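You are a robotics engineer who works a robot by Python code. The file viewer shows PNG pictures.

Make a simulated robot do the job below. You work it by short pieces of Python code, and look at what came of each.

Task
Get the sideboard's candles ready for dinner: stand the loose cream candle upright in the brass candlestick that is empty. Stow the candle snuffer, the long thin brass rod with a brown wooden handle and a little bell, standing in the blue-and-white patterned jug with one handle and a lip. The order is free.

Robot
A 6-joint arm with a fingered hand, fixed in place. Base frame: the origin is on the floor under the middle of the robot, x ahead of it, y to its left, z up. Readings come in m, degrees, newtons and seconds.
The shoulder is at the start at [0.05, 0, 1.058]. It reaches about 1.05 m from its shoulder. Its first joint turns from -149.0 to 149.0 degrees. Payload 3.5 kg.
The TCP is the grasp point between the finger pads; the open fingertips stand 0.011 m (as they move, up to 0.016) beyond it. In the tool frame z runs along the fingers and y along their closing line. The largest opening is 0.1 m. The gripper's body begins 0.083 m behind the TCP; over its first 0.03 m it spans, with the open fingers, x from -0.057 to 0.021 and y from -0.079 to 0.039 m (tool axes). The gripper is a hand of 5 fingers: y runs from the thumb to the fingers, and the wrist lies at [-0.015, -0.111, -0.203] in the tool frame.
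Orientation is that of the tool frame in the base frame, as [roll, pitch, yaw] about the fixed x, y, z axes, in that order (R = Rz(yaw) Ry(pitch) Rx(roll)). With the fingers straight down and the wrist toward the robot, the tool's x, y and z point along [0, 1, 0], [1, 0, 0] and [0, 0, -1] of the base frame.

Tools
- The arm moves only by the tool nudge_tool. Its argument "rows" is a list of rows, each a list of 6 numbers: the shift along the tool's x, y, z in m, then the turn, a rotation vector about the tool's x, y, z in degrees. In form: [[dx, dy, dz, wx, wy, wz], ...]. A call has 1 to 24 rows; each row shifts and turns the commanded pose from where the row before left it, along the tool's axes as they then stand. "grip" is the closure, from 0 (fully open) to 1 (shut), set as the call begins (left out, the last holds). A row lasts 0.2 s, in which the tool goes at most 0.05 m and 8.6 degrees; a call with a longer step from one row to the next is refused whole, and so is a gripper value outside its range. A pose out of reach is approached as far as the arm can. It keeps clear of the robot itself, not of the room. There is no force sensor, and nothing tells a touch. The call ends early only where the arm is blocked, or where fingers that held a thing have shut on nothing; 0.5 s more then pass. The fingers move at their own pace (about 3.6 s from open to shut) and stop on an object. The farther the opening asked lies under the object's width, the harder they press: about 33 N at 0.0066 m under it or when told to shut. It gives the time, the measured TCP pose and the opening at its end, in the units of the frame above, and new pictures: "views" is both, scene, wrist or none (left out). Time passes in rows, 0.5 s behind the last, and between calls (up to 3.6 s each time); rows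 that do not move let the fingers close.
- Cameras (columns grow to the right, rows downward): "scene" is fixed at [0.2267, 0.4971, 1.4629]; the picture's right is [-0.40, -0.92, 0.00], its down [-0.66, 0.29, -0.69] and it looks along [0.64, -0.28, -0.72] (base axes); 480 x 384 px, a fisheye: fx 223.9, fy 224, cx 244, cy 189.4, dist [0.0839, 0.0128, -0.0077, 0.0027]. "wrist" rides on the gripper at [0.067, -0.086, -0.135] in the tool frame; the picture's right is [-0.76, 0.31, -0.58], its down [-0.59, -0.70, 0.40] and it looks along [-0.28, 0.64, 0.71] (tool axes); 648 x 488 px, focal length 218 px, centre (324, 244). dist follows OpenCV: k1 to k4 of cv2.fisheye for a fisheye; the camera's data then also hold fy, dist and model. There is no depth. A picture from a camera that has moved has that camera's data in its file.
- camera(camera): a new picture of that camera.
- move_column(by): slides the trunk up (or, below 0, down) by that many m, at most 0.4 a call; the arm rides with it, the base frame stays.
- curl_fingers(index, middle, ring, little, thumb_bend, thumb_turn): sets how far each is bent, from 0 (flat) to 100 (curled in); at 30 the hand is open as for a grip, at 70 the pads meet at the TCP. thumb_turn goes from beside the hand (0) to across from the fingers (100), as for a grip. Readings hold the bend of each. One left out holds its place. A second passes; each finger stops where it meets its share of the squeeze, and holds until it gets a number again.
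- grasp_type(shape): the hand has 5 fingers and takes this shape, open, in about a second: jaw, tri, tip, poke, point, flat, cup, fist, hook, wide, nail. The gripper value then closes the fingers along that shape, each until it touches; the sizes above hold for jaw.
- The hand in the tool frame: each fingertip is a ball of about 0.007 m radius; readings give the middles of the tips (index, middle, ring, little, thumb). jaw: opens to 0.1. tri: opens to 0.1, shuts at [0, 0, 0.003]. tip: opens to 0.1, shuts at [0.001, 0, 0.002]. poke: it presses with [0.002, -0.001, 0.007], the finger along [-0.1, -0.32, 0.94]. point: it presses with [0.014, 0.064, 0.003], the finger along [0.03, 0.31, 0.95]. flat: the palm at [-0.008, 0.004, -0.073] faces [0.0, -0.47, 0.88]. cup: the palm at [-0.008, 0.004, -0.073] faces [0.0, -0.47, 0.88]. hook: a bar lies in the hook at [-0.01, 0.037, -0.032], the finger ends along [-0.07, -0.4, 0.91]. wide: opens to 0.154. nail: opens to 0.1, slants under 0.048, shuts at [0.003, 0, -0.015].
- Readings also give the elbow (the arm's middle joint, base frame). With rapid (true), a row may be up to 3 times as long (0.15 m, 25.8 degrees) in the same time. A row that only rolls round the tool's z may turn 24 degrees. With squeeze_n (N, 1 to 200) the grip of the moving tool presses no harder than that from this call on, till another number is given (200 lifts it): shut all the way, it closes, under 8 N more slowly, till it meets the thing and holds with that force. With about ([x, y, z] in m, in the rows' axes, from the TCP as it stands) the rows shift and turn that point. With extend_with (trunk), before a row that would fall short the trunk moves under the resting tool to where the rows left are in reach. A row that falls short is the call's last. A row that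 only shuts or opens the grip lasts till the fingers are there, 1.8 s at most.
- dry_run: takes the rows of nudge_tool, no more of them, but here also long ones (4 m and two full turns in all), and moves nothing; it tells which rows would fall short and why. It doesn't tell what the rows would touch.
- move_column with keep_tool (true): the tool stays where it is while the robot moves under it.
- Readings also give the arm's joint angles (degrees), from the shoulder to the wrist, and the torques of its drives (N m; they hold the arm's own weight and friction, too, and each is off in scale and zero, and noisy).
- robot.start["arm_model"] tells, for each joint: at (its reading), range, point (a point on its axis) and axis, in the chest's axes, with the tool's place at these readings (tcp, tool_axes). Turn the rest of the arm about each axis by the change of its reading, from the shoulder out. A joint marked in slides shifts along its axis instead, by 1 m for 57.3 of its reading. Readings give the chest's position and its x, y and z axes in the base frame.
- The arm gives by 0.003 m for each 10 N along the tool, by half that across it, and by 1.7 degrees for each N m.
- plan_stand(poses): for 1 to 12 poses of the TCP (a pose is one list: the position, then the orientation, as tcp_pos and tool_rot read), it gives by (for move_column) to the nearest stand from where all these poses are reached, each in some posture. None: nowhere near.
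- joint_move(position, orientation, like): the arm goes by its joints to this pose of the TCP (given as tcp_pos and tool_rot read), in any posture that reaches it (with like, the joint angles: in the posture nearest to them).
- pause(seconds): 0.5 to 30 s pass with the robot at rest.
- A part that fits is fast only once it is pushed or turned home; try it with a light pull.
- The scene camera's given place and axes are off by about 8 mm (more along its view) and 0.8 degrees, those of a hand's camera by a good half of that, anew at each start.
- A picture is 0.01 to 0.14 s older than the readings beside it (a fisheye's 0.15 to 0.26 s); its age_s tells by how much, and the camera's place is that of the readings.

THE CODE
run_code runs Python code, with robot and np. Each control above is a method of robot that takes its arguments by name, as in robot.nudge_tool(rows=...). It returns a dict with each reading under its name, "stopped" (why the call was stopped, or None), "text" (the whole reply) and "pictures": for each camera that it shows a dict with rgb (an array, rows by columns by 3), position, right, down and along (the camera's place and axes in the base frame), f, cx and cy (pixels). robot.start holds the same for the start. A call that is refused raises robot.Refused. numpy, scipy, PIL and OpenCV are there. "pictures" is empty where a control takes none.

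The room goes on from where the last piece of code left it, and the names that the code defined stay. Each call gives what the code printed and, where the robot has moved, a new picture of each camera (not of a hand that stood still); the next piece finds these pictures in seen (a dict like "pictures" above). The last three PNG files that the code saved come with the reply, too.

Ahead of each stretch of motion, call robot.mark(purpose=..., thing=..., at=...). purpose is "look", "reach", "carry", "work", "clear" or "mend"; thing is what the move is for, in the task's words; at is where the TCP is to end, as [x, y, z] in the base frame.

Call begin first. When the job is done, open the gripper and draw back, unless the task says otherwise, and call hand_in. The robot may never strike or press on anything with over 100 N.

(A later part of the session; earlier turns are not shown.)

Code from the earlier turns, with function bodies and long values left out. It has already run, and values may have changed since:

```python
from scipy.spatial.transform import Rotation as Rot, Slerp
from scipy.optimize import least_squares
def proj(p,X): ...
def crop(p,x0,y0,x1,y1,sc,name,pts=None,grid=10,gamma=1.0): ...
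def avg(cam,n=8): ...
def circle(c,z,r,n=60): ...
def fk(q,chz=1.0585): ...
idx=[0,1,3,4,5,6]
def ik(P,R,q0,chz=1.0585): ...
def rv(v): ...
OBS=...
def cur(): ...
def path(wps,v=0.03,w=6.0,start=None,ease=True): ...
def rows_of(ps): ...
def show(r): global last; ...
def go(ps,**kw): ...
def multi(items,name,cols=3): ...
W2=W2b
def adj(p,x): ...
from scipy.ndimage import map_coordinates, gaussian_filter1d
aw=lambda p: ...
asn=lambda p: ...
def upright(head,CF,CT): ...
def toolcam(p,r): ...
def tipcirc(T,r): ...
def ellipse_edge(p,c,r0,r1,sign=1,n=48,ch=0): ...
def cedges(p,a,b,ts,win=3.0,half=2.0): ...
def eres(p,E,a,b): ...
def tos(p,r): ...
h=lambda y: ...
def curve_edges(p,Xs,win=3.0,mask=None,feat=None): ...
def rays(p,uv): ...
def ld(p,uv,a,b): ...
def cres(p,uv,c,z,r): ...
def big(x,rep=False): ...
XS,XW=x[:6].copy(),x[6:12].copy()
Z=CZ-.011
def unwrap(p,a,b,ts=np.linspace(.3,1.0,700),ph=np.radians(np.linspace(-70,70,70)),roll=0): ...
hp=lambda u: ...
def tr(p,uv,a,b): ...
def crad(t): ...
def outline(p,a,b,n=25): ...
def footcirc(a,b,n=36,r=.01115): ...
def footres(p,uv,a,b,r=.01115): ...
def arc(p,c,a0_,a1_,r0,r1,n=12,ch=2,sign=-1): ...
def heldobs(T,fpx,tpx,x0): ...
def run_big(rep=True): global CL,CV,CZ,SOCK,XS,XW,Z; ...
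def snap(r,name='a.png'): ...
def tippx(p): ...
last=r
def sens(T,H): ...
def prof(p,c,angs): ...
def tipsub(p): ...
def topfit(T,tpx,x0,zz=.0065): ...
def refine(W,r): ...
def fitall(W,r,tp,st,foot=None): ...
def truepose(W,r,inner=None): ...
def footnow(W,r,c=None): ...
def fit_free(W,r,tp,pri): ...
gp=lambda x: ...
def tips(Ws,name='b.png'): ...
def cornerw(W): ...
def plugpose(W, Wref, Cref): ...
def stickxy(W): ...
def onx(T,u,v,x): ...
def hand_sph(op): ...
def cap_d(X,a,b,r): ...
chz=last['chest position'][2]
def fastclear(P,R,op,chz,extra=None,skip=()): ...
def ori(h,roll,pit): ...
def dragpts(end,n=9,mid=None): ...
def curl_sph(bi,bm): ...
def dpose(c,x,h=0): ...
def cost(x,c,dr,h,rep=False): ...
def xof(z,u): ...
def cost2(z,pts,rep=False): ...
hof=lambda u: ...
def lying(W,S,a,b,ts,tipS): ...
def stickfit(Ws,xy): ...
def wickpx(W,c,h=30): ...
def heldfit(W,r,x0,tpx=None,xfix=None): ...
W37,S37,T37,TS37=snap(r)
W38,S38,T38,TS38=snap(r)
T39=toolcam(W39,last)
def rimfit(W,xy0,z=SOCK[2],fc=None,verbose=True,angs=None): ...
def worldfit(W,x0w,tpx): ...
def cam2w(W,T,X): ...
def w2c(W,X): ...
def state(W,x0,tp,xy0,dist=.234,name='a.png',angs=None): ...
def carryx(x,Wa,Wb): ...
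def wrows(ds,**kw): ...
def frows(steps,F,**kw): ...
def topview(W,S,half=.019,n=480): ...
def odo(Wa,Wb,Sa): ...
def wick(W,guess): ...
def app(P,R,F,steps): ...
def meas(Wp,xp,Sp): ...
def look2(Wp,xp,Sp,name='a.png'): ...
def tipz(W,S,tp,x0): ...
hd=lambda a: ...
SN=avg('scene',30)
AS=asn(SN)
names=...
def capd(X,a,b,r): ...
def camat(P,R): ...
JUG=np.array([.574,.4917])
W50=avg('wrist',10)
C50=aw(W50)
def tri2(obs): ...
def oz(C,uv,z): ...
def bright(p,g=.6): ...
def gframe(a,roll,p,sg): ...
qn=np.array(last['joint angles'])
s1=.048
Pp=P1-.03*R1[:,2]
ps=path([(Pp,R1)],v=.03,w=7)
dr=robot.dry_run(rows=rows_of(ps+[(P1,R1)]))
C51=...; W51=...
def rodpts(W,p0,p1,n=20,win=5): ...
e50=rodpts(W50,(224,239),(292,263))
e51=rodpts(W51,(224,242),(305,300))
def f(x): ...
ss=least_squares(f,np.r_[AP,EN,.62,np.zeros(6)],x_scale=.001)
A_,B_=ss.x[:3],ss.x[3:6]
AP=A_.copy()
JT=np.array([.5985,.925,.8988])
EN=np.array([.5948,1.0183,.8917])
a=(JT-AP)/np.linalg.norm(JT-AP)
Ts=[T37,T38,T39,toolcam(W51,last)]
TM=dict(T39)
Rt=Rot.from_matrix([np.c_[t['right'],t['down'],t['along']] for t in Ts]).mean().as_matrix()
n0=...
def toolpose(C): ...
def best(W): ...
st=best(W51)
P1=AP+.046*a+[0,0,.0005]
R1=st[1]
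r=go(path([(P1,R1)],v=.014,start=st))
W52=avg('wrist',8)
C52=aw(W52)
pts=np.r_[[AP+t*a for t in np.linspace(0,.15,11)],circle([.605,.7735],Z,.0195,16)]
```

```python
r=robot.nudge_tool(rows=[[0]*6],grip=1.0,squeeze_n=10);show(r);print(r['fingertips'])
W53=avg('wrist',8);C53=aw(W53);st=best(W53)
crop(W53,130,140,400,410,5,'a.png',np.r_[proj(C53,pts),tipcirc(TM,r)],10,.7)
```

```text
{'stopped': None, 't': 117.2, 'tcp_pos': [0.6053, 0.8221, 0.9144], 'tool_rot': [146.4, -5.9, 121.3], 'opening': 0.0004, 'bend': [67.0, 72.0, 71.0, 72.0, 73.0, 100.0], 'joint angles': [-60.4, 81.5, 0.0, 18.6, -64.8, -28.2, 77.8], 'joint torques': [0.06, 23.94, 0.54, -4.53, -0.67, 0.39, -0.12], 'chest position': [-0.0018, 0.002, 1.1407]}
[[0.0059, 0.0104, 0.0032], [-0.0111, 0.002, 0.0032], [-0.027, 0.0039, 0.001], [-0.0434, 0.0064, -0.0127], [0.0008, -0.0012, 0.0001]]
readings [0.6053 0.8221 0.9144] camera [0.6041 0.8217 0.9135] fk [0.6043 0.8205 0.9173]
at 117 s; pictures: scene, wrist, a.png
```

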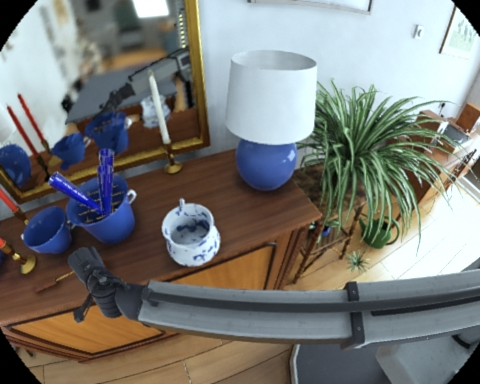

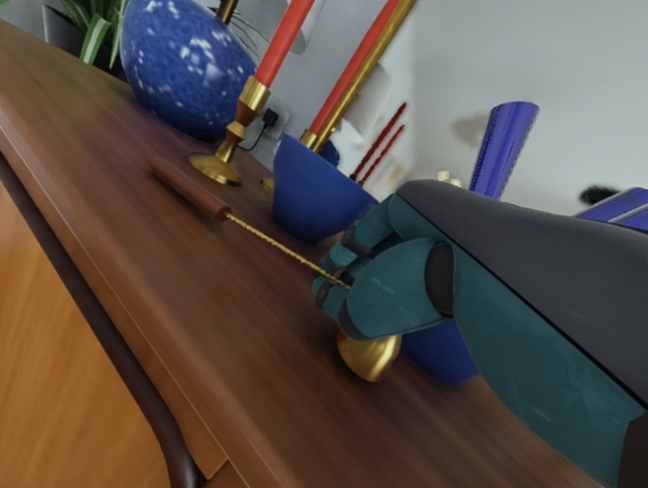

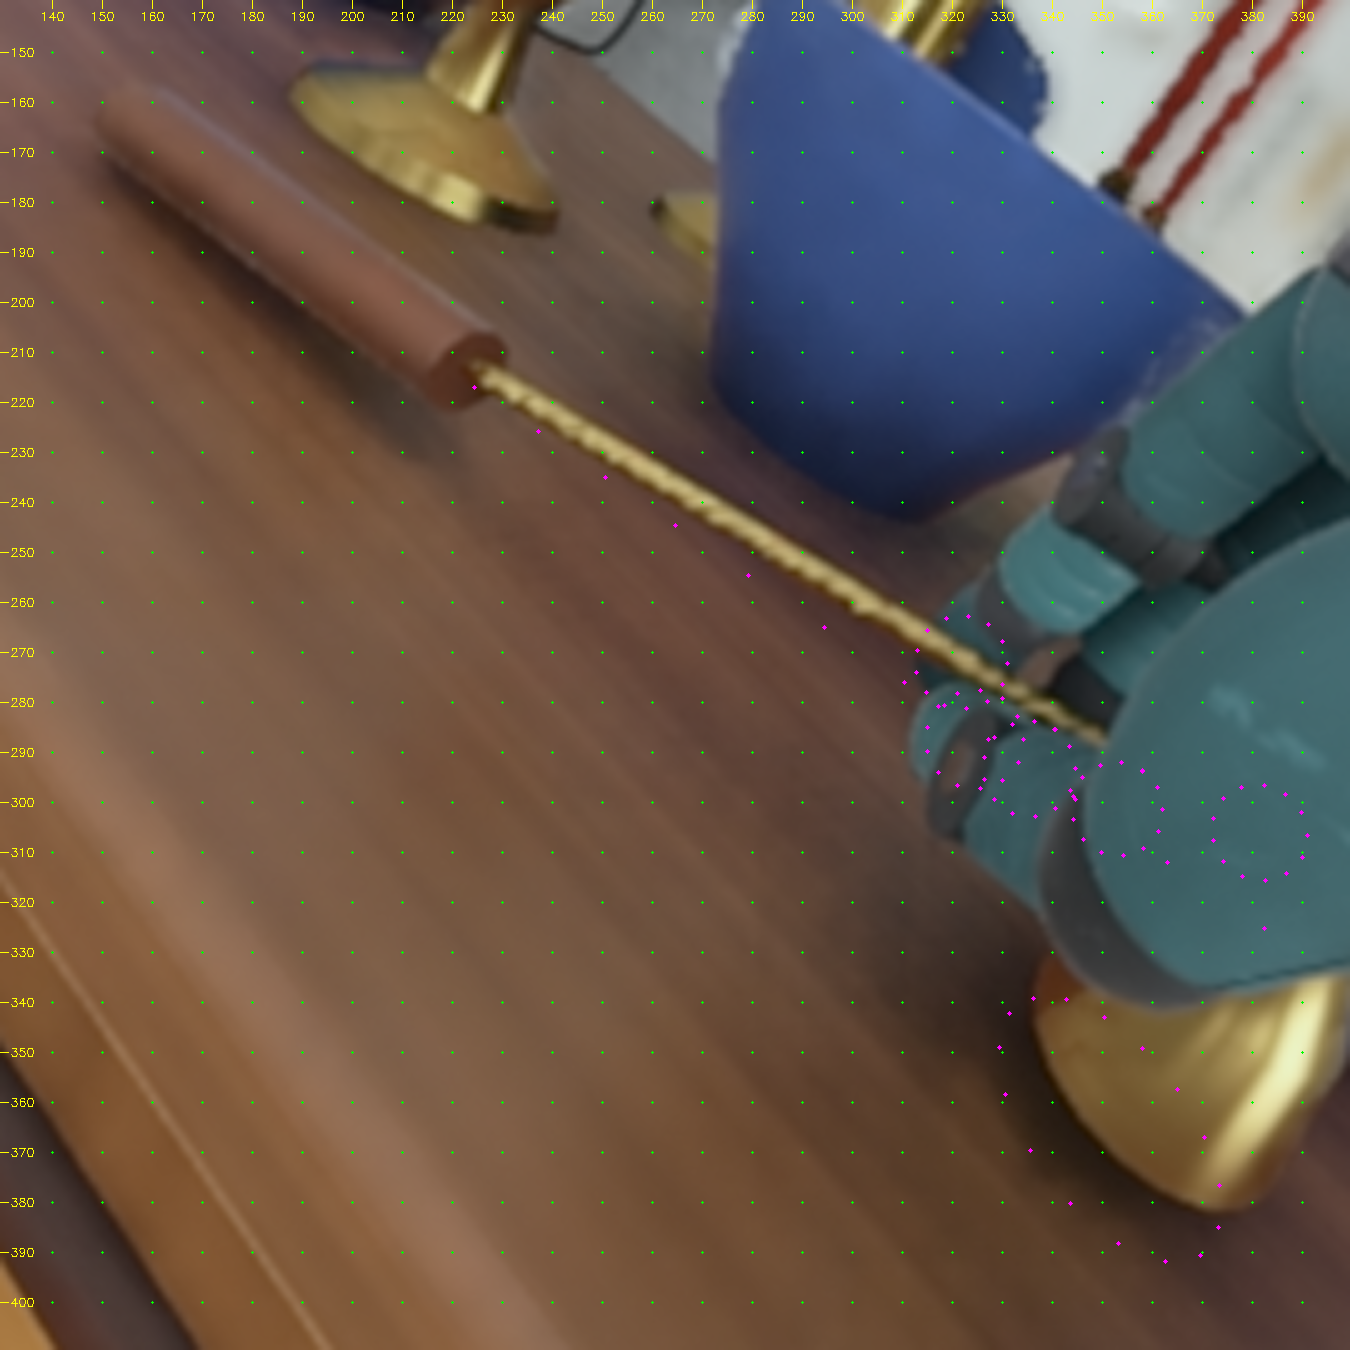

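```python
P,R=st;qn=np.array(last['joint angles'])
for dy in(.15,.165,.175):
  for dp in(0,-10,-18):
    Pd=P+[-.04,-dy,0];Rd=R@rv([0,dp,0]);print(dy,dp,ik(Pd,Rd,qn,chz)[idx].round(1),fastclear(Pd,Rd,.005,chz)[0][:2],fastclear(Pd,Rd,.035,chz)[0][:2])
a2=np.array([.06,1,-.076]);a2/=np.linalg.norm(a2)
for sh in(.03,.045):
  for roll in(10,18,26):
    for p_ in(8,16,24):
        R2=gframe(a2,roll,p_,13);P2=np.array([.574,.76,.8988])+sh*a2;print(sh,roll,p_,ik(P2,R2,qn,chz)[idx].round(1),fastclear(P2,R2,.026,chz)[0][:2])
o=lambda C:proj(C,np.vstack([circle(JUG,z,r_,60) for z,r_ in((.895,.055),(.91,.072),(.935,.077),(.955,.069),(.975,.056),(1.007,.067))]))
ws=[]
for k in names:
    C=aw(globals()[k]);X=np.r_[JUG,.95];q=proj(C,X)[0]
    if (X-C['position'])@C['along']>0 and 0<q[0]<648 and 0<q[1]<488: ws.append(k);print(k,q.round(0),C['position'].round(2))
```

```text
0.15 0 [-57.   79.3  10.3 -66.5 -24.4  78.9] [(0.0146, 'thumb', 'top'), (0.0255, 'palm', 'jug')] [(0.0063, 'thumb', 'top'), (0.0255, 'palm', 'jug')]
0.15 -10 [-59.7  79.9  11.2 -70.3 -34.9  76.8] [(0.0146, 'thumb', 'top'), (0.0429, 'palm', 'jug')] [(0.0063, 'thumb', 'top'), (0.0429, 'palm', 'jug')]
0.15 -18 [-61.7  80.   12.1 -73.  -43.   74.7] [(0.0146, 'thumb', 'top'), (0.0567, 'palm', 'jug')] [(0.0064, 'thumb', 'top'), (0.0567, 'palm', 'jug')]
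0.165 0 [-56.3  79.1   9.6 -66.4 -23.6  78.6] [(0.0126, 'palm', 'jug'), (0.0146, 'thumb', 'top')] [(0.0063, 'thumb', 'top'), (0.0126, 'palm', 'jug')]
0.165 -10 [-59.1  79.7  10.5 -70.3 -34.2  76.8] [(0.0146, 'thumb', 'top'), (0.0292, 'palm', 'jug')] [(0.0063, 'thumb', 'top'), (0.0292, 'palm', 'jug')]
0.165 -18 [-61.1  79.8  11.4 -73.1 -42.3  74.7] [(0.0146, 'thumb', 'top'), (0.0425, 'palm', 'jug')] [(0.0064, 'thumb', 'top'), (0.0425, 'palm', 'jug')]
0.175 0 [-55.7  79.    9.1 -66.3 -23.1  78.5] [(0.0035, 'palm', 'jug'), (0.0146, 'thumb', 'top')] [(0.0035, 'palm', 'jug'), (0.0063, 'thumb', 'top')]
0.175 -10 [-58.6  79.5  10.  -70.4 -33.7  76.7] [(0.0146, 'thumb', 'top'), (0.0202, 'palm', 'jug')] [(0.0063, 'thumb', 'top'), (0.0202, 'palm', 'jug')]
0.175 -18 [-60.7  79.7  10.9 -73.2 -41.9  74.8] [(0.0146, 'thumb', 'top'), (0.033, 'palm', 'jug')] [(0.0064, 'thumb', 'top'), (0.033, 'palm', 'jug')]
0.03 10 8 [-62.3  85.8  20.8 -39.7 -59.5  64.9] [(-0.0009, 'thumb', 'top'), (0.0433, 'palm', 'pot')]
0.03 10 16 [-61.   85.4  19.6 -36.2 -52.5  67.1] [(-0.0009, 'thumb', 'top'), (0.0404, 'palm', 'pot')]
0.03 10 24 [-59.7  84.7  18.6 -32.6 -45.3  68.9] [(-0.0008, 'thumb', 'top'), (0.0383, 'palm', 'pot')]
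0.03 18 8 [-63.7  84.4  20.3 -49.6 -57.2  69.9] [(-0.0035, 'thumb', 'top'), (0.0537, 'palm', 'pot')]
0.03 18 16 [-62.4  84.   19.1 -46.7 -50.   72.5] [(-0.0035, 'thumb', 'top'), (0.0496, 'palm', 'pot')]
0.03 18 24 [-61.1  83.3  18.1 -43.9 -42.4  74.9] [(-0.0034, 'thumb', 'top'), (0.0464, 'palm', 'pot')]
0.03 26 8 [-65.   82.7  19.9 -59.9 -55.7  75.5] [(-0.006, 'thumb', 'top'), (0.063, 'fing', 'pot')]
0.03 26 16 [-63.7  82.4  18.7 -58.  -48.2  78.7] [(-0.006, 'thumb', 'top'), (0.0595, 'palm', 'pot')]
0.03 26 24 [-62.3  81.8  17.7 -56.4 -40.4  82.1] [(-0.0059, 'thumb', 'top'), (0.055, 'palm', 'pot')]
0.045 10 8 [-62.7  85.8  21.6 -39.9 -59.7  65.2] [(-0.0021, 'thumb', 'top'), (0.0463, 'palm', 'pot')]
0.045 10 16 [-61.5  85.4  20.4 -36.4 -52.8  67.5] [(-0.002, 'thumb', 'top'), (0.0424, 'palm', 'pot')]
0.045 10 24 [-60.2  84.7  19.3 -32.9 -45.5  69.5] [(-0.0019, 'thumb', 'top'), (0.0395, 'palm', 'pot')]
0.045 18 8 [-64.1  84.4  21.1 -49.7 -57.5  70.2] [(-0.0047, 'thumb', 'top'), (0.0564, 'palm', 'pot')]
0.045 18 16 [-62.9  84.   19.9 -46.9 -50.3  72.8] [(-0.0047, 'thumb', 'top'), (0.0516, 'palm', 'pot')]
0.045 18 24 [-61.5  83.4  18.8 -44.2 -42.7  75.4] [(-0.0046, 'thumb', 'top'), (0.0475, 'palm', 'pot')]
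0.045 26 8 [-65.4  82.8  20.7 -60.  -56.1  75.6] [(-0.0071, 'thumb', 'top'), (0.066, 'fing', 'pot')]
0.045 26 16 [-64.1  82.4  19.5 -58.1 -48.6  78.9] [(-0.0071, 'thumb', 'top'), (0.0613, 'palm', 'pot')]
0.045 26 24 [-62.7  81.8  18.5 -56.6 -40.8  82.4] [(-0.007, 'thumb', 'top'), (0.0561, 'palm', 'pot')]
W2 [ 61. 293.] [0.52 0.42 1.22]
W2b [ 61. 293.] [0.52 0.42 1.22]
at 117 s; pictures: none, as the robot has not moved
```

```python
prof=((.884,.05),(.895,.064),(.91,.075),(.93,.079),(.955,.069),(.975,.056),(1.007,.067))
o=lambda C:proj(C,np.vstack([circle(JUG,z,r_,60) for z,r_ in prof]))
crop(W2,0,200,180,380,5,'a.png',o(aw(W2)),10,.8)
crop(SN,150,190,230,275,11,'b.png',o(AS),10,1)
crop(W50,440,340,560,488,6,'c.png',o(C50),10,.8)
```

```text
at 117 s; pictures: a.png, b.png, c.png
```

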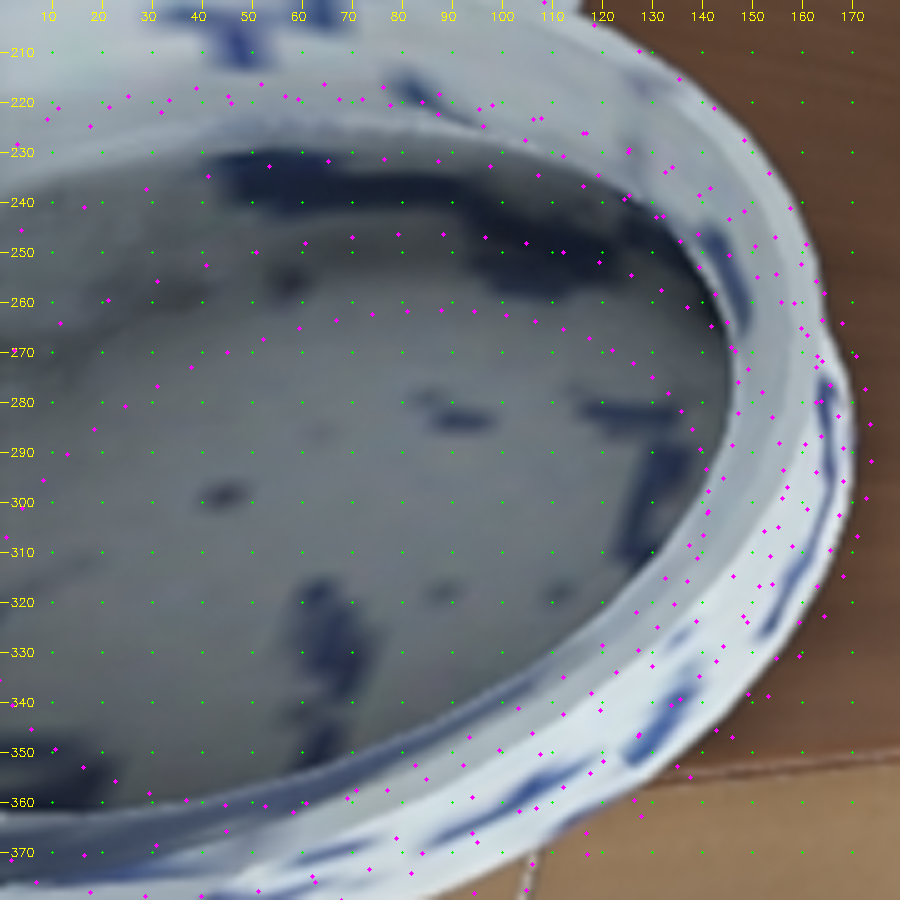

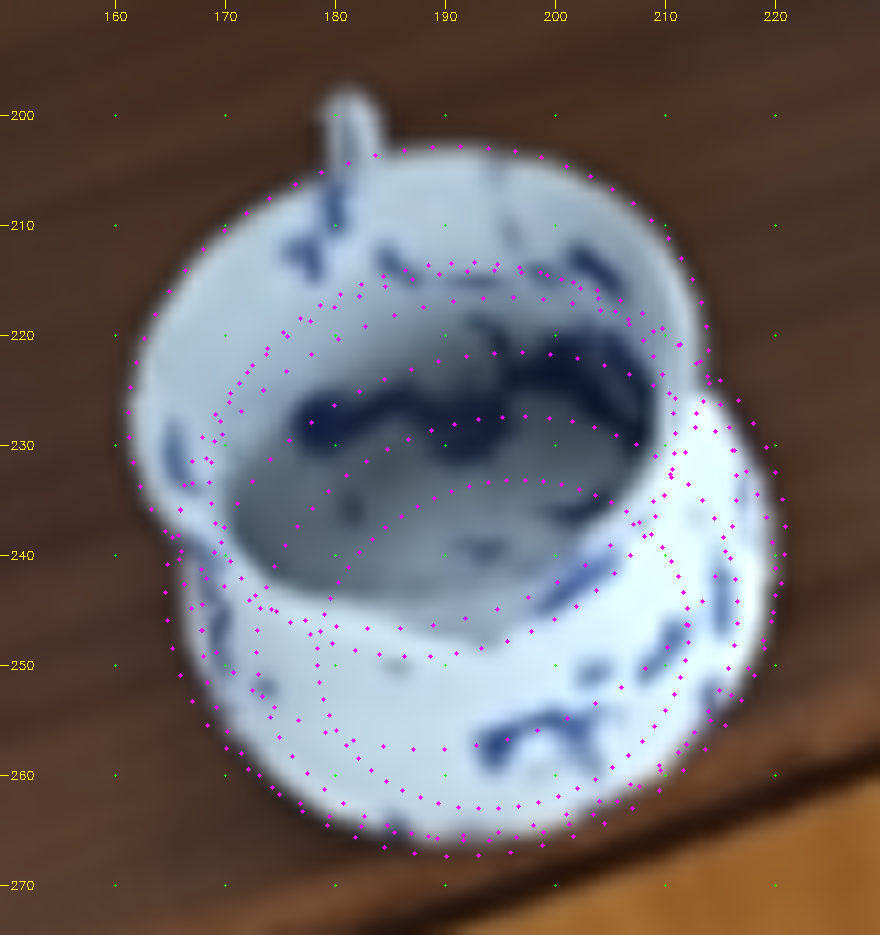

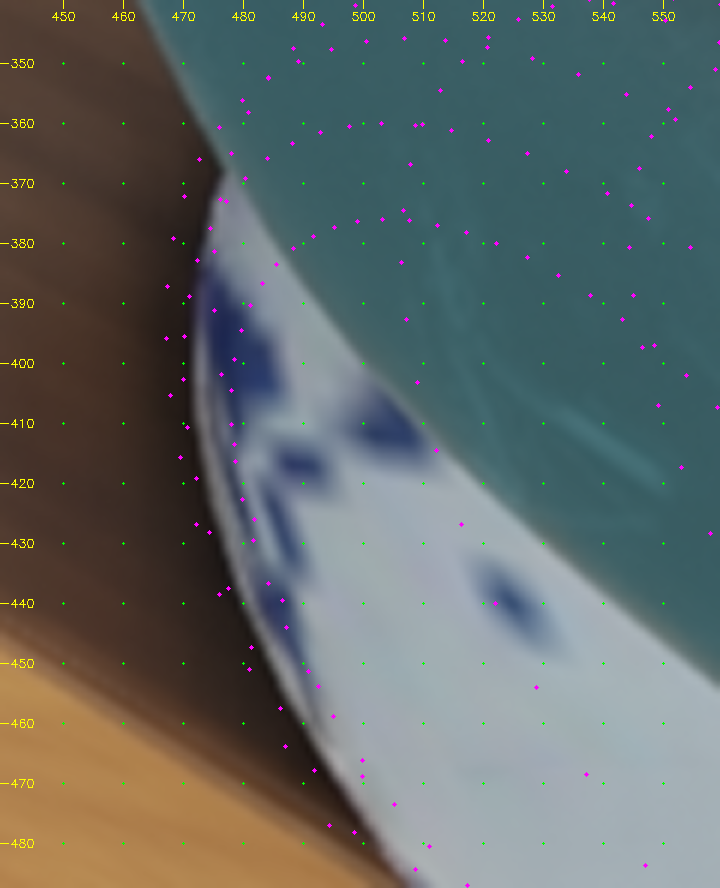

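```python
P,R=st
Pd=P+[-.043,-.182,.001];Rd=R@rv([0,-13,0])
ps=path([(P+[-.036,-.06,.003],R@rv([0,-3,0])),(Pd,Rd)],v=.022,w=4,start=st)
for p_,r_ in ps: print(p_.round(3),ik(p_,r_,qn,chz)[idx].round(1),fastclear(p_,r_,.005,chz)[0][:2])
robot.mark(purpose="work",thing="candle snuffer",at=Pd.round(4).tolist())
r=go(ps);print(r['fingertips'])
W54=avg('wrist',8);C54=aw(W54);st=best(W54);S54=avg('scene',10)
crop(W54,130,140,440,420,4,'a.png',None,10,.7)
crop(S54,60,230,180,310,9,'b.png',None,10,.8)
```

```text
[0.605 0.822 0.914] [-60.4  81.3  18.7 -65.1 -28.3  78. ] [(0.0146, 'thumb', 'top'), (0.03, 'fing', 'pot')]
[0.597 0.813 0.915] [-60.7  81.3  18.1 -65.5 -28.8  78.2] [(0.0153, 'thumb', 'top'), (0.0348, 'fing', 'pot')]
[0.583 0.795 0.916] [-61.1  81.1  16.9 -66.2 -29.8  78.5] [(0.0165, 'thumb', 'top'), (0.0456, 'fing', 'pot')]
[0.573 0.777 0.917] [-61.4  81.   15.8 -66.8 -30.7  78.7] [(0.0173, 'thumb', 'top'), (0.0557, 'fing', 'pot')]
[0.568 0.758 0.917] [-61.3  80.9  14.8 -67.3 -31.4  78.5] [(0.0176, 'thumb', 'top'), (0.0623, 'fing', 'pot')]
[0.566 0.738 0.917] [-61.   80.7  13.9 -67.9 -32.2  78.1] [(0.0176, 'thumb', 'top'), (0.0684, 'tips', 'pot')]
[0.564 0.717 0.917] [-60.7  80.5  13.  -68.6 -33.2  77.6] [(0.0175, 'thumb', 'top'), (0.074, 'tips', 'pot')]
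[0.563 0.696 0.917] [-60.4  80.3  12.1 -69.3 -34.3  77.1] [(0.0172, 'thumb', 'top'), (0.0627, 'palm', 'jug')]
[0.562 0.674 0.916] [-60.1  80.1  11.2 -70.2 -35.4  76.6] [(0.0168, 'thumb', 'top'), (0.0464, 'palm', 'jug')]
[0.562 0.651 0.915] [-59.6  79.8  10.3 -71.  -36.4  76.2] [(0.0161, 'thumb', 'top'), (0.0291, 'palm', 'jug')]
[0.562 0.64  0.915] [-59.3  79.6   9.9 -71.5 -36.7  76. ] [(0.0156, 'thumb', 'top'), (0.0197, 'palm', 'jug')]
{'stopped': None, 't': 119.7, 'tcp_pos': [0.5598, 0.6411, 0.9154], 'tool_rot': [146.6, 5.0, 114.1], 'opening': 0.0003, 'bend': [69.0, 72.0, 72.0, 72.0, 71.0, 100.0], 'joint angles': [-59.3, 79.8, 0.0, 9.8, -70.9, -36.7, 75.6], 'joint torques': [-0.36, 19.95, 0.22, -5.36, -0.72, 0.13, -0.19], 'chest position': [-0.0019, 0.0016, 1.1407]}
[[0.0046, 0.0094, 0.0019], [-0.0109, -0.0008, 0.0035], [-0.0274, 0.0009, 0.001], [-0.0427, 0.0029, -0.0131], [0.0013, -0.0018, 0.0012]]
readings [0.5598 0.6411 0.9154] camera [0.5617 0.6419 0.9142] fk [0.5611 0.6397 0.9169]
at 120 s; pictures: scene, wrist, a.png, b.png
```

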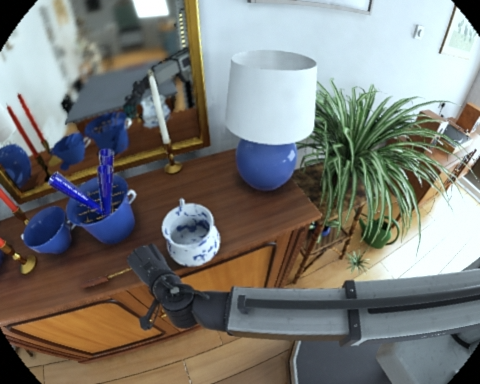

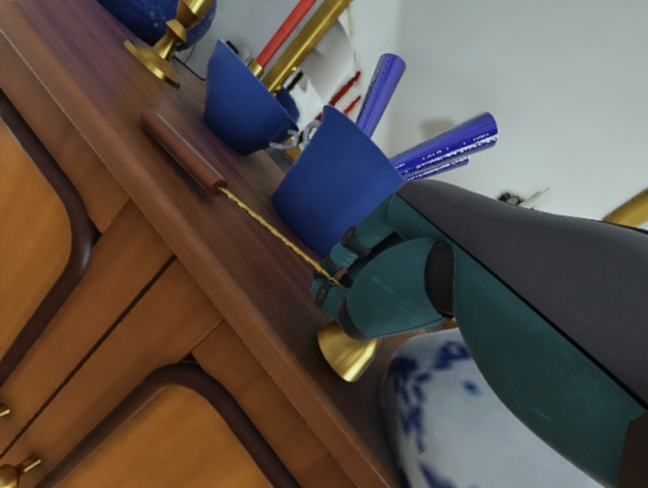

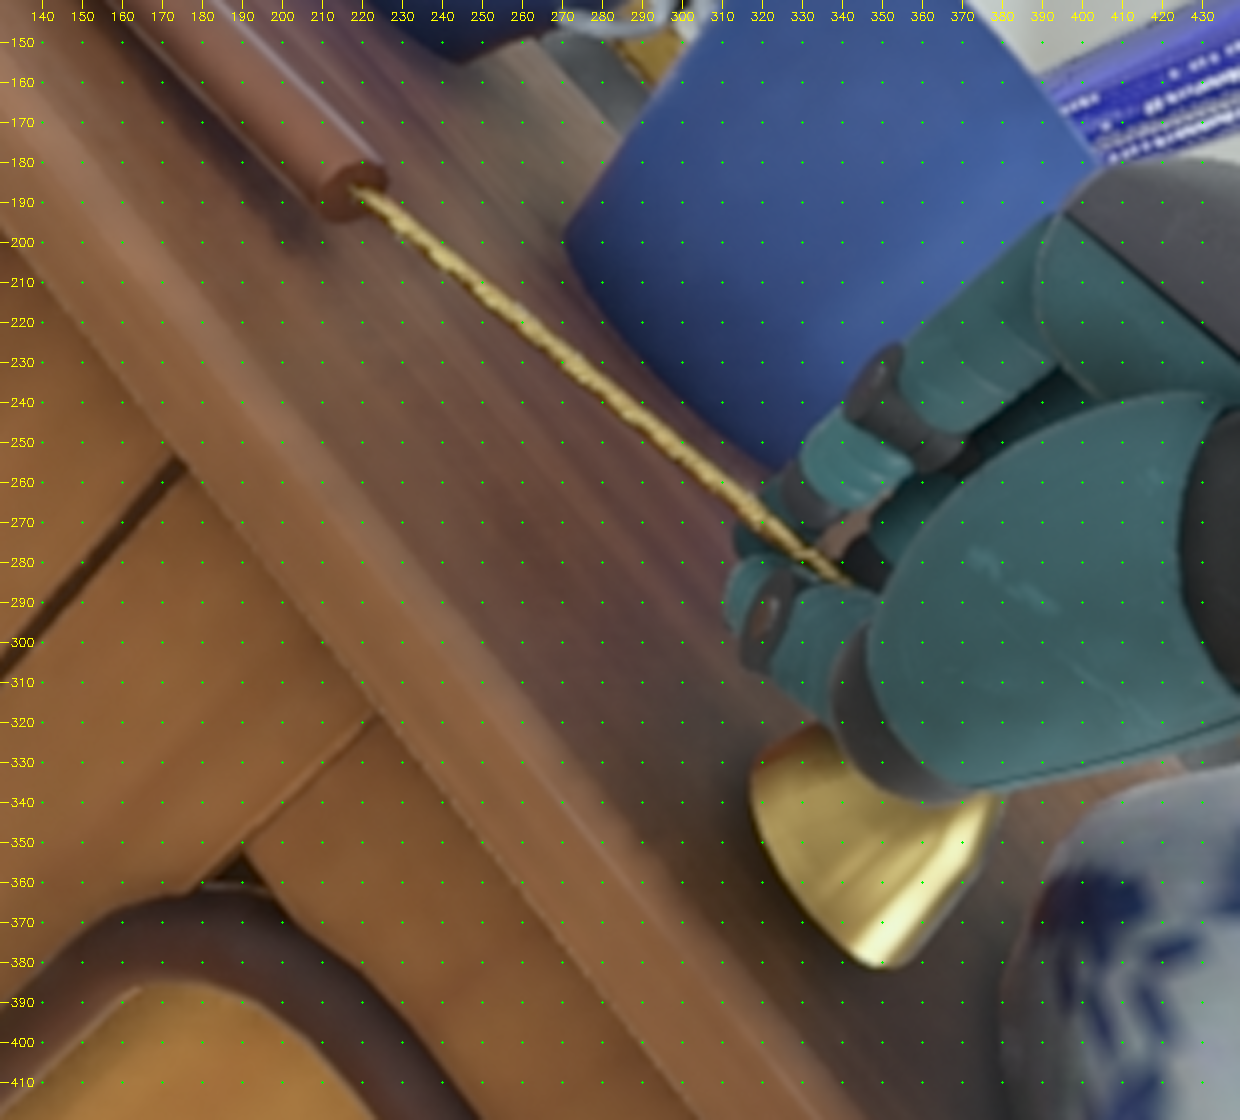

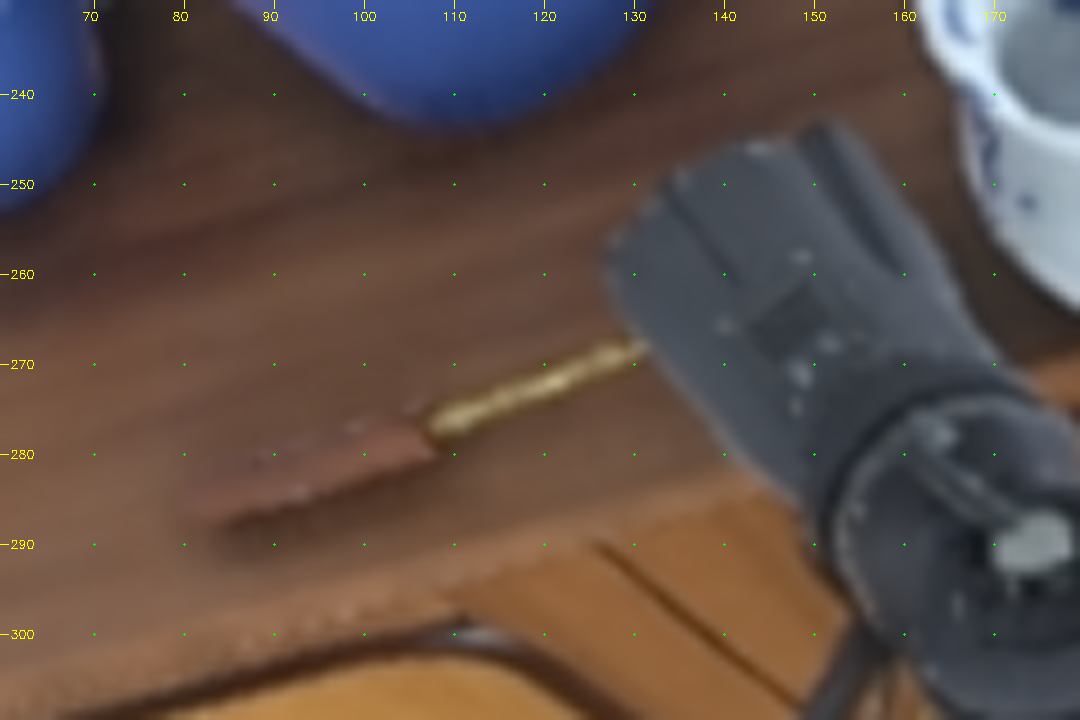

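```python
BC=np.array([.6055,.7738,Z]);MOD=dict(A=AP.copy(),J=JT.copy(),E=EN.copy(),B=circle(BC[:2],Z,.0192,120))
def place(x): 
    Rr=rv(x[3:6]);return {k:(v-MOD['J'])@Rr.T+x[:3] for k,v in MOD.items()}
def snfit(x0,obs,extra=None):
    def f(x):
        M=place(x);o=[]
        for C,kind,uv,sg in obs:
            if kind in 'AJE': o.append((proj(C,M[kind])[0]-uv)/sg)
            elif kind=='rod': o.append(ld(C,uv,M['A'],M['J'])/sg)
            elif kind=='hnd': o.append(ld(C,uv,M['J'],M['E'])/sg)
            elif kind=='bell':
                q=proj(C,M['B']);dd=[]
                for p in uv:
                    i=np.linalg.norm(q[:-1]-p,axis=1).argmin();t=q[i+1]-q[i-1];t/=np.linalg.norm(t);e=p-q[i];dd.append(e[0]*t[1]-e[1]*t[0])
                o.append(np.array(dd)/sg)
        if extra: o.append(extra(M,x))
        return np.concatenate(o)
    r_=least_squares(f,x0,x_scale=[.001]*3+[1]*3,loss='soft_l1',diff_step=None);M=place(r_.x)
    print(r_.x.round(4),'cost',round(r_.cost,1),{k:M[k].round(4) for k in 'AJE'},'bell',M['B'].mean(0).round(4),M['B'][:,2].min().round(4))
    return r_.x,M
def snpts(M): return np.vstack([np.linspace(M['A'],M['J'],9),np.linspace(M['J'],M['E'],5),M['B'][::6]])
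x54,M54=snfit(np.r_[.565,.745,.905,1,1,1],[(C54,'J',(217.5,187.3),.5),(C54,'E',(147.5,117),2),(asn(S54),'J',(107,277.3),.7),(asn(S54),'E',(82,286),1),(C54,'rod',rodpts(W54,(228,195),(308,260),8),.0005),(C54,'bell',np.array([(317.3,338),(322,353),(330,366),(340,376.5),(349,381.3)]),.7)])
multi([(bright(W54),180,150,55,proj(C54,snpts(M54))),(bright(W54),345,345,50,proj(C54,snpts(M54))),(bright(S54),120,275,45,proj(asn(S54),snpts(M54)))],'a.png')
P,R=st;print([(R.T@(M54[k]-P)).round(4) for k in 'AJE'])
```

```text
[ 0.5591  0.7555  0.9019 -2.9928  2.092  -6.1803] cost 5.0 {'A': array([0.5518, 0.6079, 0.931 ]), 'J': array([0.5591, 0.7555, 0.9019]), 'E': array([0.5651, 0.8482, 0.8899])} bell [0.5494 0.6039 0.8947] 0.8934
[array([-0.0283, -0.0107, -0.0236]), array([0.1054, 0.0356, 0.028 ]), array([0.1883, 0.0691, 0.0559])]
at 120 s; pictures: a.png
```

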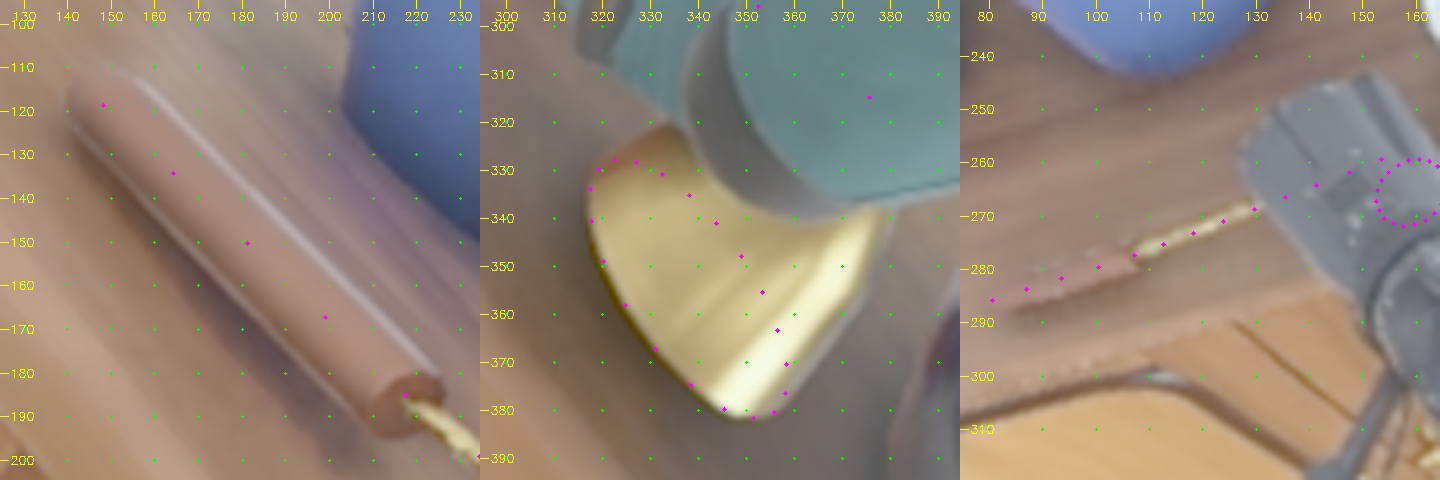

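```python
prof=np.array([(.884,.05),(.895,.063),(.91,.073),(.93,.077),(.955,.068),(.975,.058),(1.007,.068)])
def poly_d(X,c,pr):
    q=np.c_[X[:,2],np.linalg.norm(X[:,:2]-c,axis=1)];D=[]
    for u,v in zip(pr[:-1],pr[1:]):
        t=np.clip((q-u)@(v-u)/((v-u)@(v-u)),0,1);D.append(np.linalg.norm(q-u-t[:,None]*(v-u),axis=1))
    return np.min(D,0)
jprof=np.r_[prof,[(1.007,.062),(.985,.053),(.972,.051),(.955,.062),(.93,.071),(.91,.066),(.895,.052)]]
OBS['jug']=lambda X:np.minimum.reduce([poly_d(X,JUG,jprof),cap_d(X,(.64,.489,.99),(.683,.486,.982),.009),cap_d(X,(.689,.485,.97),(.68,.485,.93),.009),cap_d(X,(.515,.494,.995),(.503,.494,1.003),.006)])
P,R=st
for dr in(0,8,16):
  for dp in(0,-5):
    Rd=rv([0,-dr,0])@R@rv([0,dp,0]);Pd=P+[.008,-.011,-.005];print(dr,dp,Rd[:,1].round(2),fastclear(Pd,Rd,.03,chz)[0][:2])
print(fastclear(P,R,.03,chz)[0][:2])
```

```text
0 0 [0.74 0.38 0.55] [(0.0035, 'thumb', 'top'), (0.0152, 'palm', 'jug')]
0 -5 [0.74 0.38 0.55] [(0.0036, 'thumb', 'top'), (0.022, 'palm', 'jug')]
8 0 [0.66 0.38 0.65] [(0.0016, 'thumb', 'top'), (0.0198, 'palm', 'jug')]
8 -5 [0.66 0.38 0.65] [(0.0016, 'thumb', 'top'), (0.0255, 'fing', 'jug')]
16 0 [0.56 0.38 0.73] [(-0.0, 'thumb', 'top'), (0.0233, 'fing', 'jug')]
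16 -5 [0.56 0.38 0.73] [(0.0, 'thumb', 'top'), (0.0268, 'tips', 'jug')]
[(0.0085, 'thumb', 'top'), (0.0262, 'palm', 'jug')]
at 120 s; pictures: none, as the robot has not moved
```

```python
Pd=P+[.009,-.011,-.005];Rd=R@rv([0,-3,0])
robot.mark(purpose="work",thing="candle snuffer",at=Pd.round(4).tolist())
r=go(path([(Pd,Rd)],v=.008,start=st))
r=robot.nudge_tool(rows=[[0]*6],grip=.69);show(r);print(r['fingertips'])
W55=avg('wrist',8);C55=aw(W55);st=best(W55);S55=avg('scene',10)
crop(W55,120,90,440,420,4,'a.png',None,10,.7)
crop(S55,60,230,180,310,9,'b.png',None,10,.8)
```

```text
{'stopped': None, 't': 120.6, 'tcp_pos': [0.5682, 0.6296, 0.9094], 'tool_rot': [146.5, 7.2, 112.6], 'opening': 0.0, 'bend': [68.0, 72.0, 72.0, 72.0, 71.0, 100.0], 'joint angles': [-58.8, 79.3, 0.0, 9.8, -72.4, -38.3, 75.3], 'joint torques': [-0.09, 19.24, -0.59, -5.17, -0.8, 0.12, -0.18], 'chest position': [-0.0019, 0.0016, 1.1407]}
{'stopped': None, 't': 121.7, 'tcp_pos': [0.568, 0.6296, 0.9096], 'tool_rot': [146.5, 7.2, 112.6], 'opening': 0.0304, 'bend': [58.0, 58.0, 58.0, 57.0, 58.0, 100.0], 'joint angles': [-58.8, 79.3, 0.0, 9.8, -72.3, -38.3, 75.3], 'joint torques': [-0.24, 19.23, 0.06, -5.29, -0.68, 0.06, -0.18], 'chest position': [-0.002, 0.0015, 1.1407]}
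[[0.0057, 0.0218, 0.0042], [-0.0105, 0.0222, 0.0035], [-0.0284, 0.0223, -0.0006], [-0.0435, 0.0249, -0.0107], [0.0003, -0.0233, 0.0032]]
readings [0.568  0.6296 0.9096] camera [0.57   0.6292 0.9095] fk [0.5696 0.6268 0.9117]
at 122 s; pictures: scene, wrist, a.png, b.png
```

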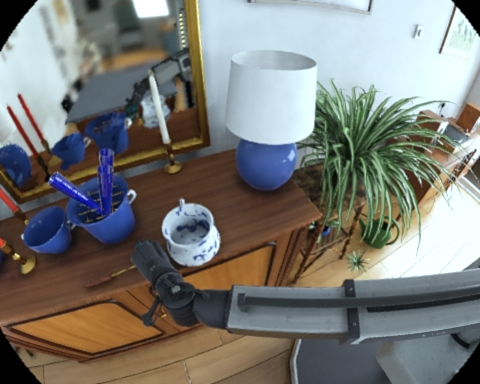

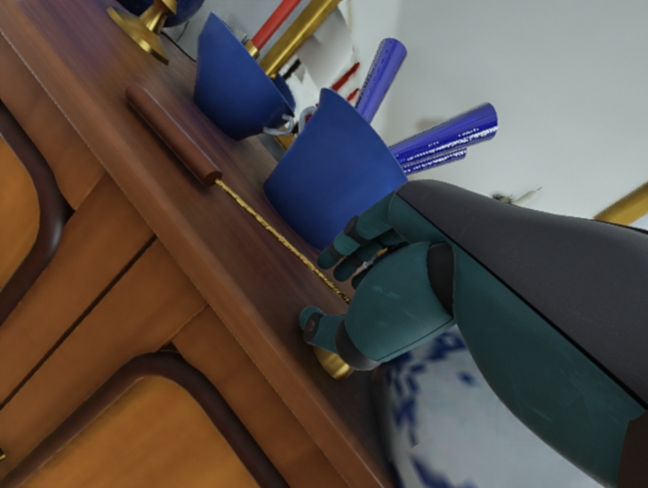

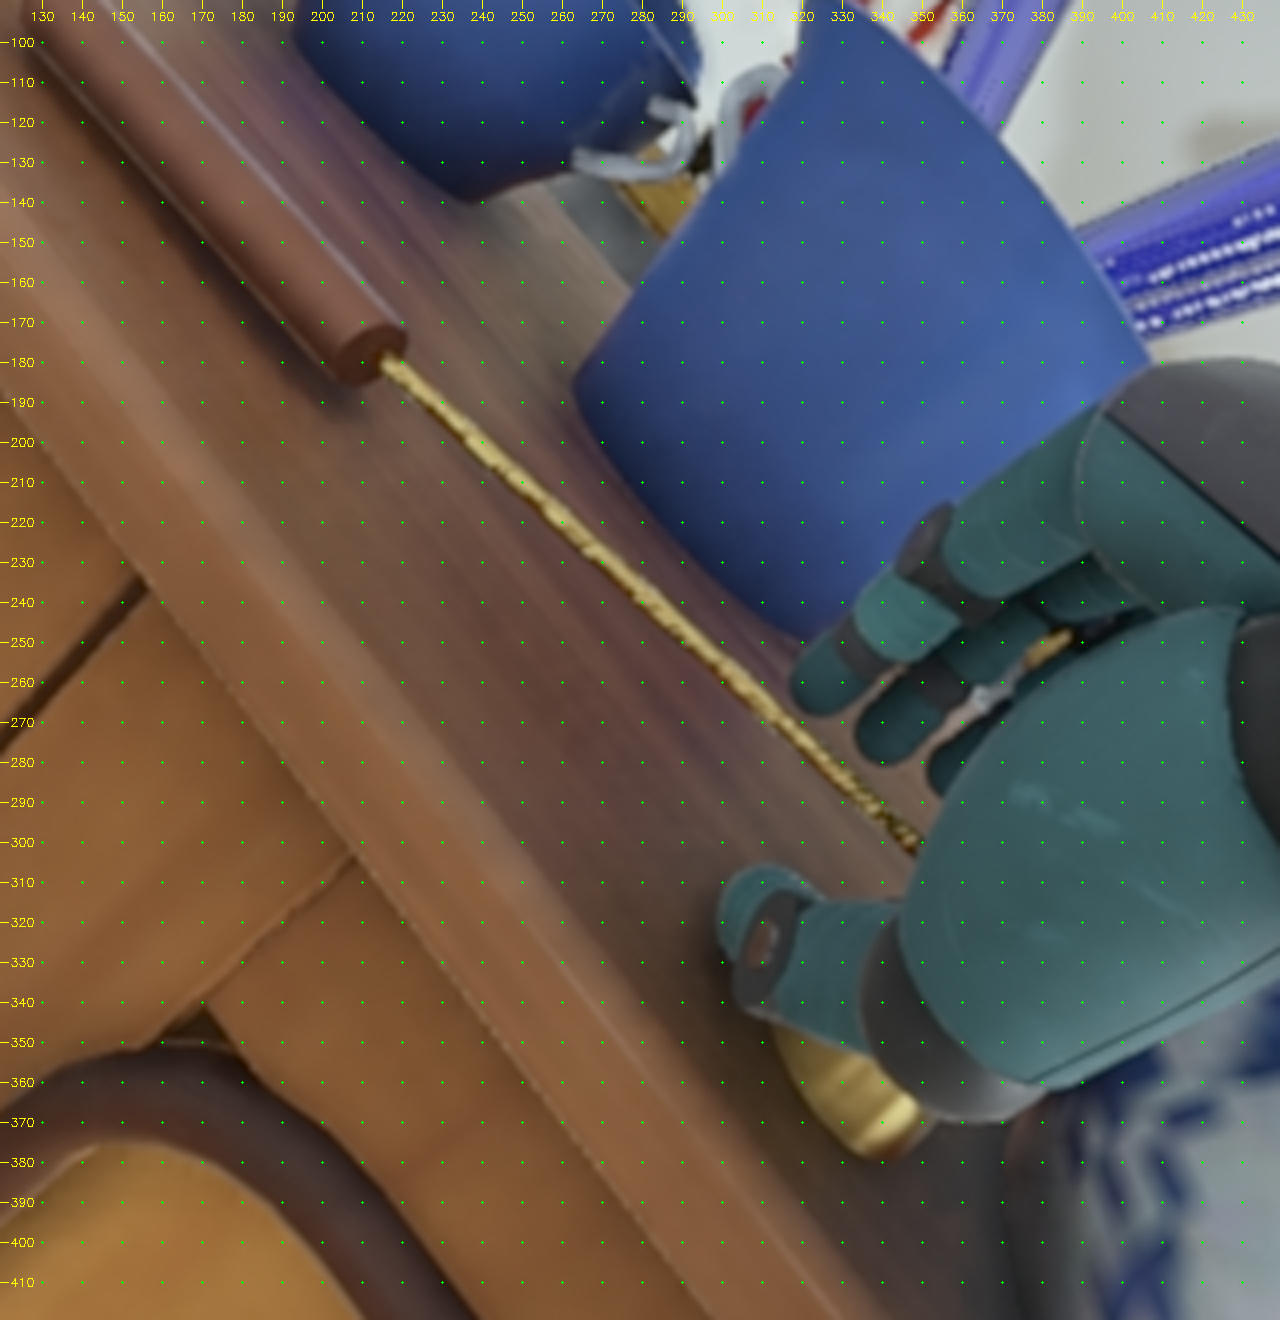

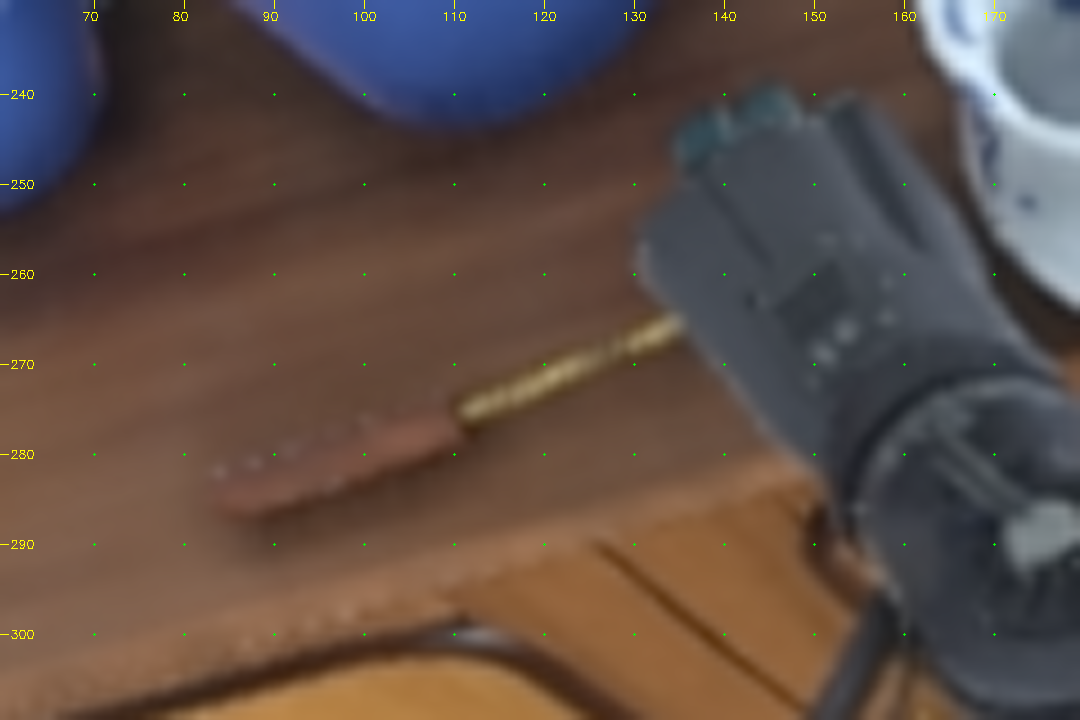

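```python
x55,M55=snfit(np.r_[.565,.745,.9,.1,.1,-2],[(C55,'J',(212.2,178.2),.5),(C55,'E',(135,95),2),(asn(S55),'J',(110.3,275.7),.7),(asn(S55),'E',(85,284.6),1),(C55,'rod',rodpts(W55,(224,187),(308,263),8),.001),(C55,'bell',np.array([(314,351),(319,363),(326,372),(336,378.5)]),.7)],lambda M,x:np.r_[(x[2]-.8988)/.001,x[3]/.5,x[4]/2])
multi([(bright(W55),175,135,60,proj(C55,snpts(M55))),(bright(W55),335,335,50,proj(C55,snpts(M55))),(bright(S55),120,275,45,proj(asn(S55),snpts(M55)))],'a.png')
a2=(M55['E']-M55['J']);a2/=np.linalg.norm(a2);qn=np.array(last['joint angles'])
for sh in(.035,.045):
  for roll in(6,12,18):
    for p_ in(4,10,16,22):
        R2=gframe(a2,roll,p_,13);P2=M55['J']+sh*a2;print(sh,roll,p_,ik(P2,R2,qn,chz)[idx].round(1),fastclear(P2,R2,.026,chz)[0][:2])
```

```text
[ 0.5631  0.7447  0.8979 -0.55   -0.6008 -3.0948] cost 7.1 {'A': array([0.5625, 0.5958, 0.9207]), 'J': array([0.5631, 0.7447, 0.8979]), 'E': array([0.5645, 0.838 , 0.8899])} bell [0.562  0.5932 0.8842] 0.8839
0.035 6 4 [-62.3  86.4  20.8 -36.2 -63.   59.1] [(-0.0012, 'thumb', 'top'), (0.0492, 'palm', 'pot')]
0.035 6 10 [-61.3  86.2  19.9 -33.1 -58.2  60.6] [(-0.0012, 'thumb', 'top'), (0.047, 'palm', 'pot')]
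0.035 6 16 [-60.4  85.8  19.  -30.  -53.1  61.8] [(-0.0011, 'thumb', 'top'), (0.0454, 'palm', 'pot')]
0.035 6 22 [-59.3  85.3  18.2 -26.6 -48.   62.8] [(-0.0016, 'tips', 'top'), (0.0444, 'palm', 'pot')]
0.035 12 4 [-63.4  85.4  20.3 -43.2 -60.9  62.6] [(-0.0032, 'thumb', 'top'), (0.057, 'palm', 'pot')]
0.035 12 10 [-62.5  85.2  19.4 -40.4 -55.8  64.2] [(-0.0032, 'thumb', 'top'), (0.0542, 'palm', 'pot')]
0.035 12 16 [-61.5  84.9  18.5 -37.5 -50.6  65.6] [(-0.0032, 'thumb', 'top'), (0.052, 'palm', 'pot')]
0.035 12 22 [-60.4  84.4  17.7 -34.5 -45.2  66.7] [(-0.0031, 'thumb', 'top'), (0.0503, 'palm', 'pot')]
0.035 18 4 [-64.5  84.3  19.9 -50.5 -59.1  66.5] [(-0.0051, 'thumb', 'top'), (0.0651, 'palm', 'pot')]
0.035 18 10 [-63.5  84.1  19.  -48.  -53.8  68.3] [(-0.0051, 'thumb', 'top'), (0.0619, 'palm', 'pot')]
0.035 18 16 [-62.5  83.8  18.1 -45.6 -48.4  69.9] [(-0.0051, 'thumb', 'top'), (0.059, 'palm', 'pot')]
0.035 18 22 [-61.4  83.3  17.3 -43.  -42.8  71.3] [(-0.0051, 'thumb', 'top'), (0.0566, 'palm', 'pot')]
0.045 6 4 [-62.6  86.4  21.3 -36.3 -63.2  59.4] [(-0.002, 'thumb', 'top'), (0.0511, 'palm', 'pot')]
0.045 6 10 [-61.7  86.2  20.4 -33.3 -58.3  60.9] [(-0.002, 'thumb', 'top'), (0.0485, 'palm', 'pot')]
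0.045 6 16 [-60.7  85.8  19.5 -30.2 -53.3  62.2] [(-0.002, 'thumb', 'top'), (0.0464, 'palm', 'pot')]
0.045 6 22 [-59.7  85.3  18.7 -26.9 -48.1  63.2] [(-0.0025, 'tips', 'top'), (0.0449, 'palm', 'pot')]
0.045 12 4 [-63.7  85.4  20.8 -43.3 -61.1  62.9] [(-0.004, 'thumb', 'top'), (0.0588, 'palm', 'pot')]
0.045 12 10 [-62.8  85.2  19.9 -40.5 -56.   64.5] [(-0.004, 'thumb', 'top'), (0.0557, 'palm', 'pot')]
0.045 12 16 [-61.8  84.9  19.1 -37.7 -50.8  65.9] [(-0.004, 'thumb', 'top'), (0.053, 'palm', 'pot')]
0.045 12 22 [-60.7  84.4  18.3 -34.7 -45.4  67.1] [(-0.004, 'thumb', 'top'), (0.0508, 'palm', 'pot')]
0.045 18 4 [-64.8  84.3  20.4 -50.6 -59.3  66.7] [(-0.006, 'thumb', 'top'), (0.0669, 'palm', 'pot')]
0.045 18 10 [-63.8  84.1  19.5 -48.1 -54.1  68.5] [(-0.006, 'thumb', 'top'), (0.0632, 'palm', 'pot')]
0.045 18 16 [-62.8  83.8  18.6 -45.7 -48.6  70.2] [(-0.006, 'thumb', 'top'), (0.06, 'palm', 'pot')]
0.045 18 22 [-61.7  83.3  17.9 -43.2 -43.   71.7] [(-0.0059, 'thumb', 'top'), (0.0572, 'palm', 'pot')]
at 122 s; pictures: a.png
```

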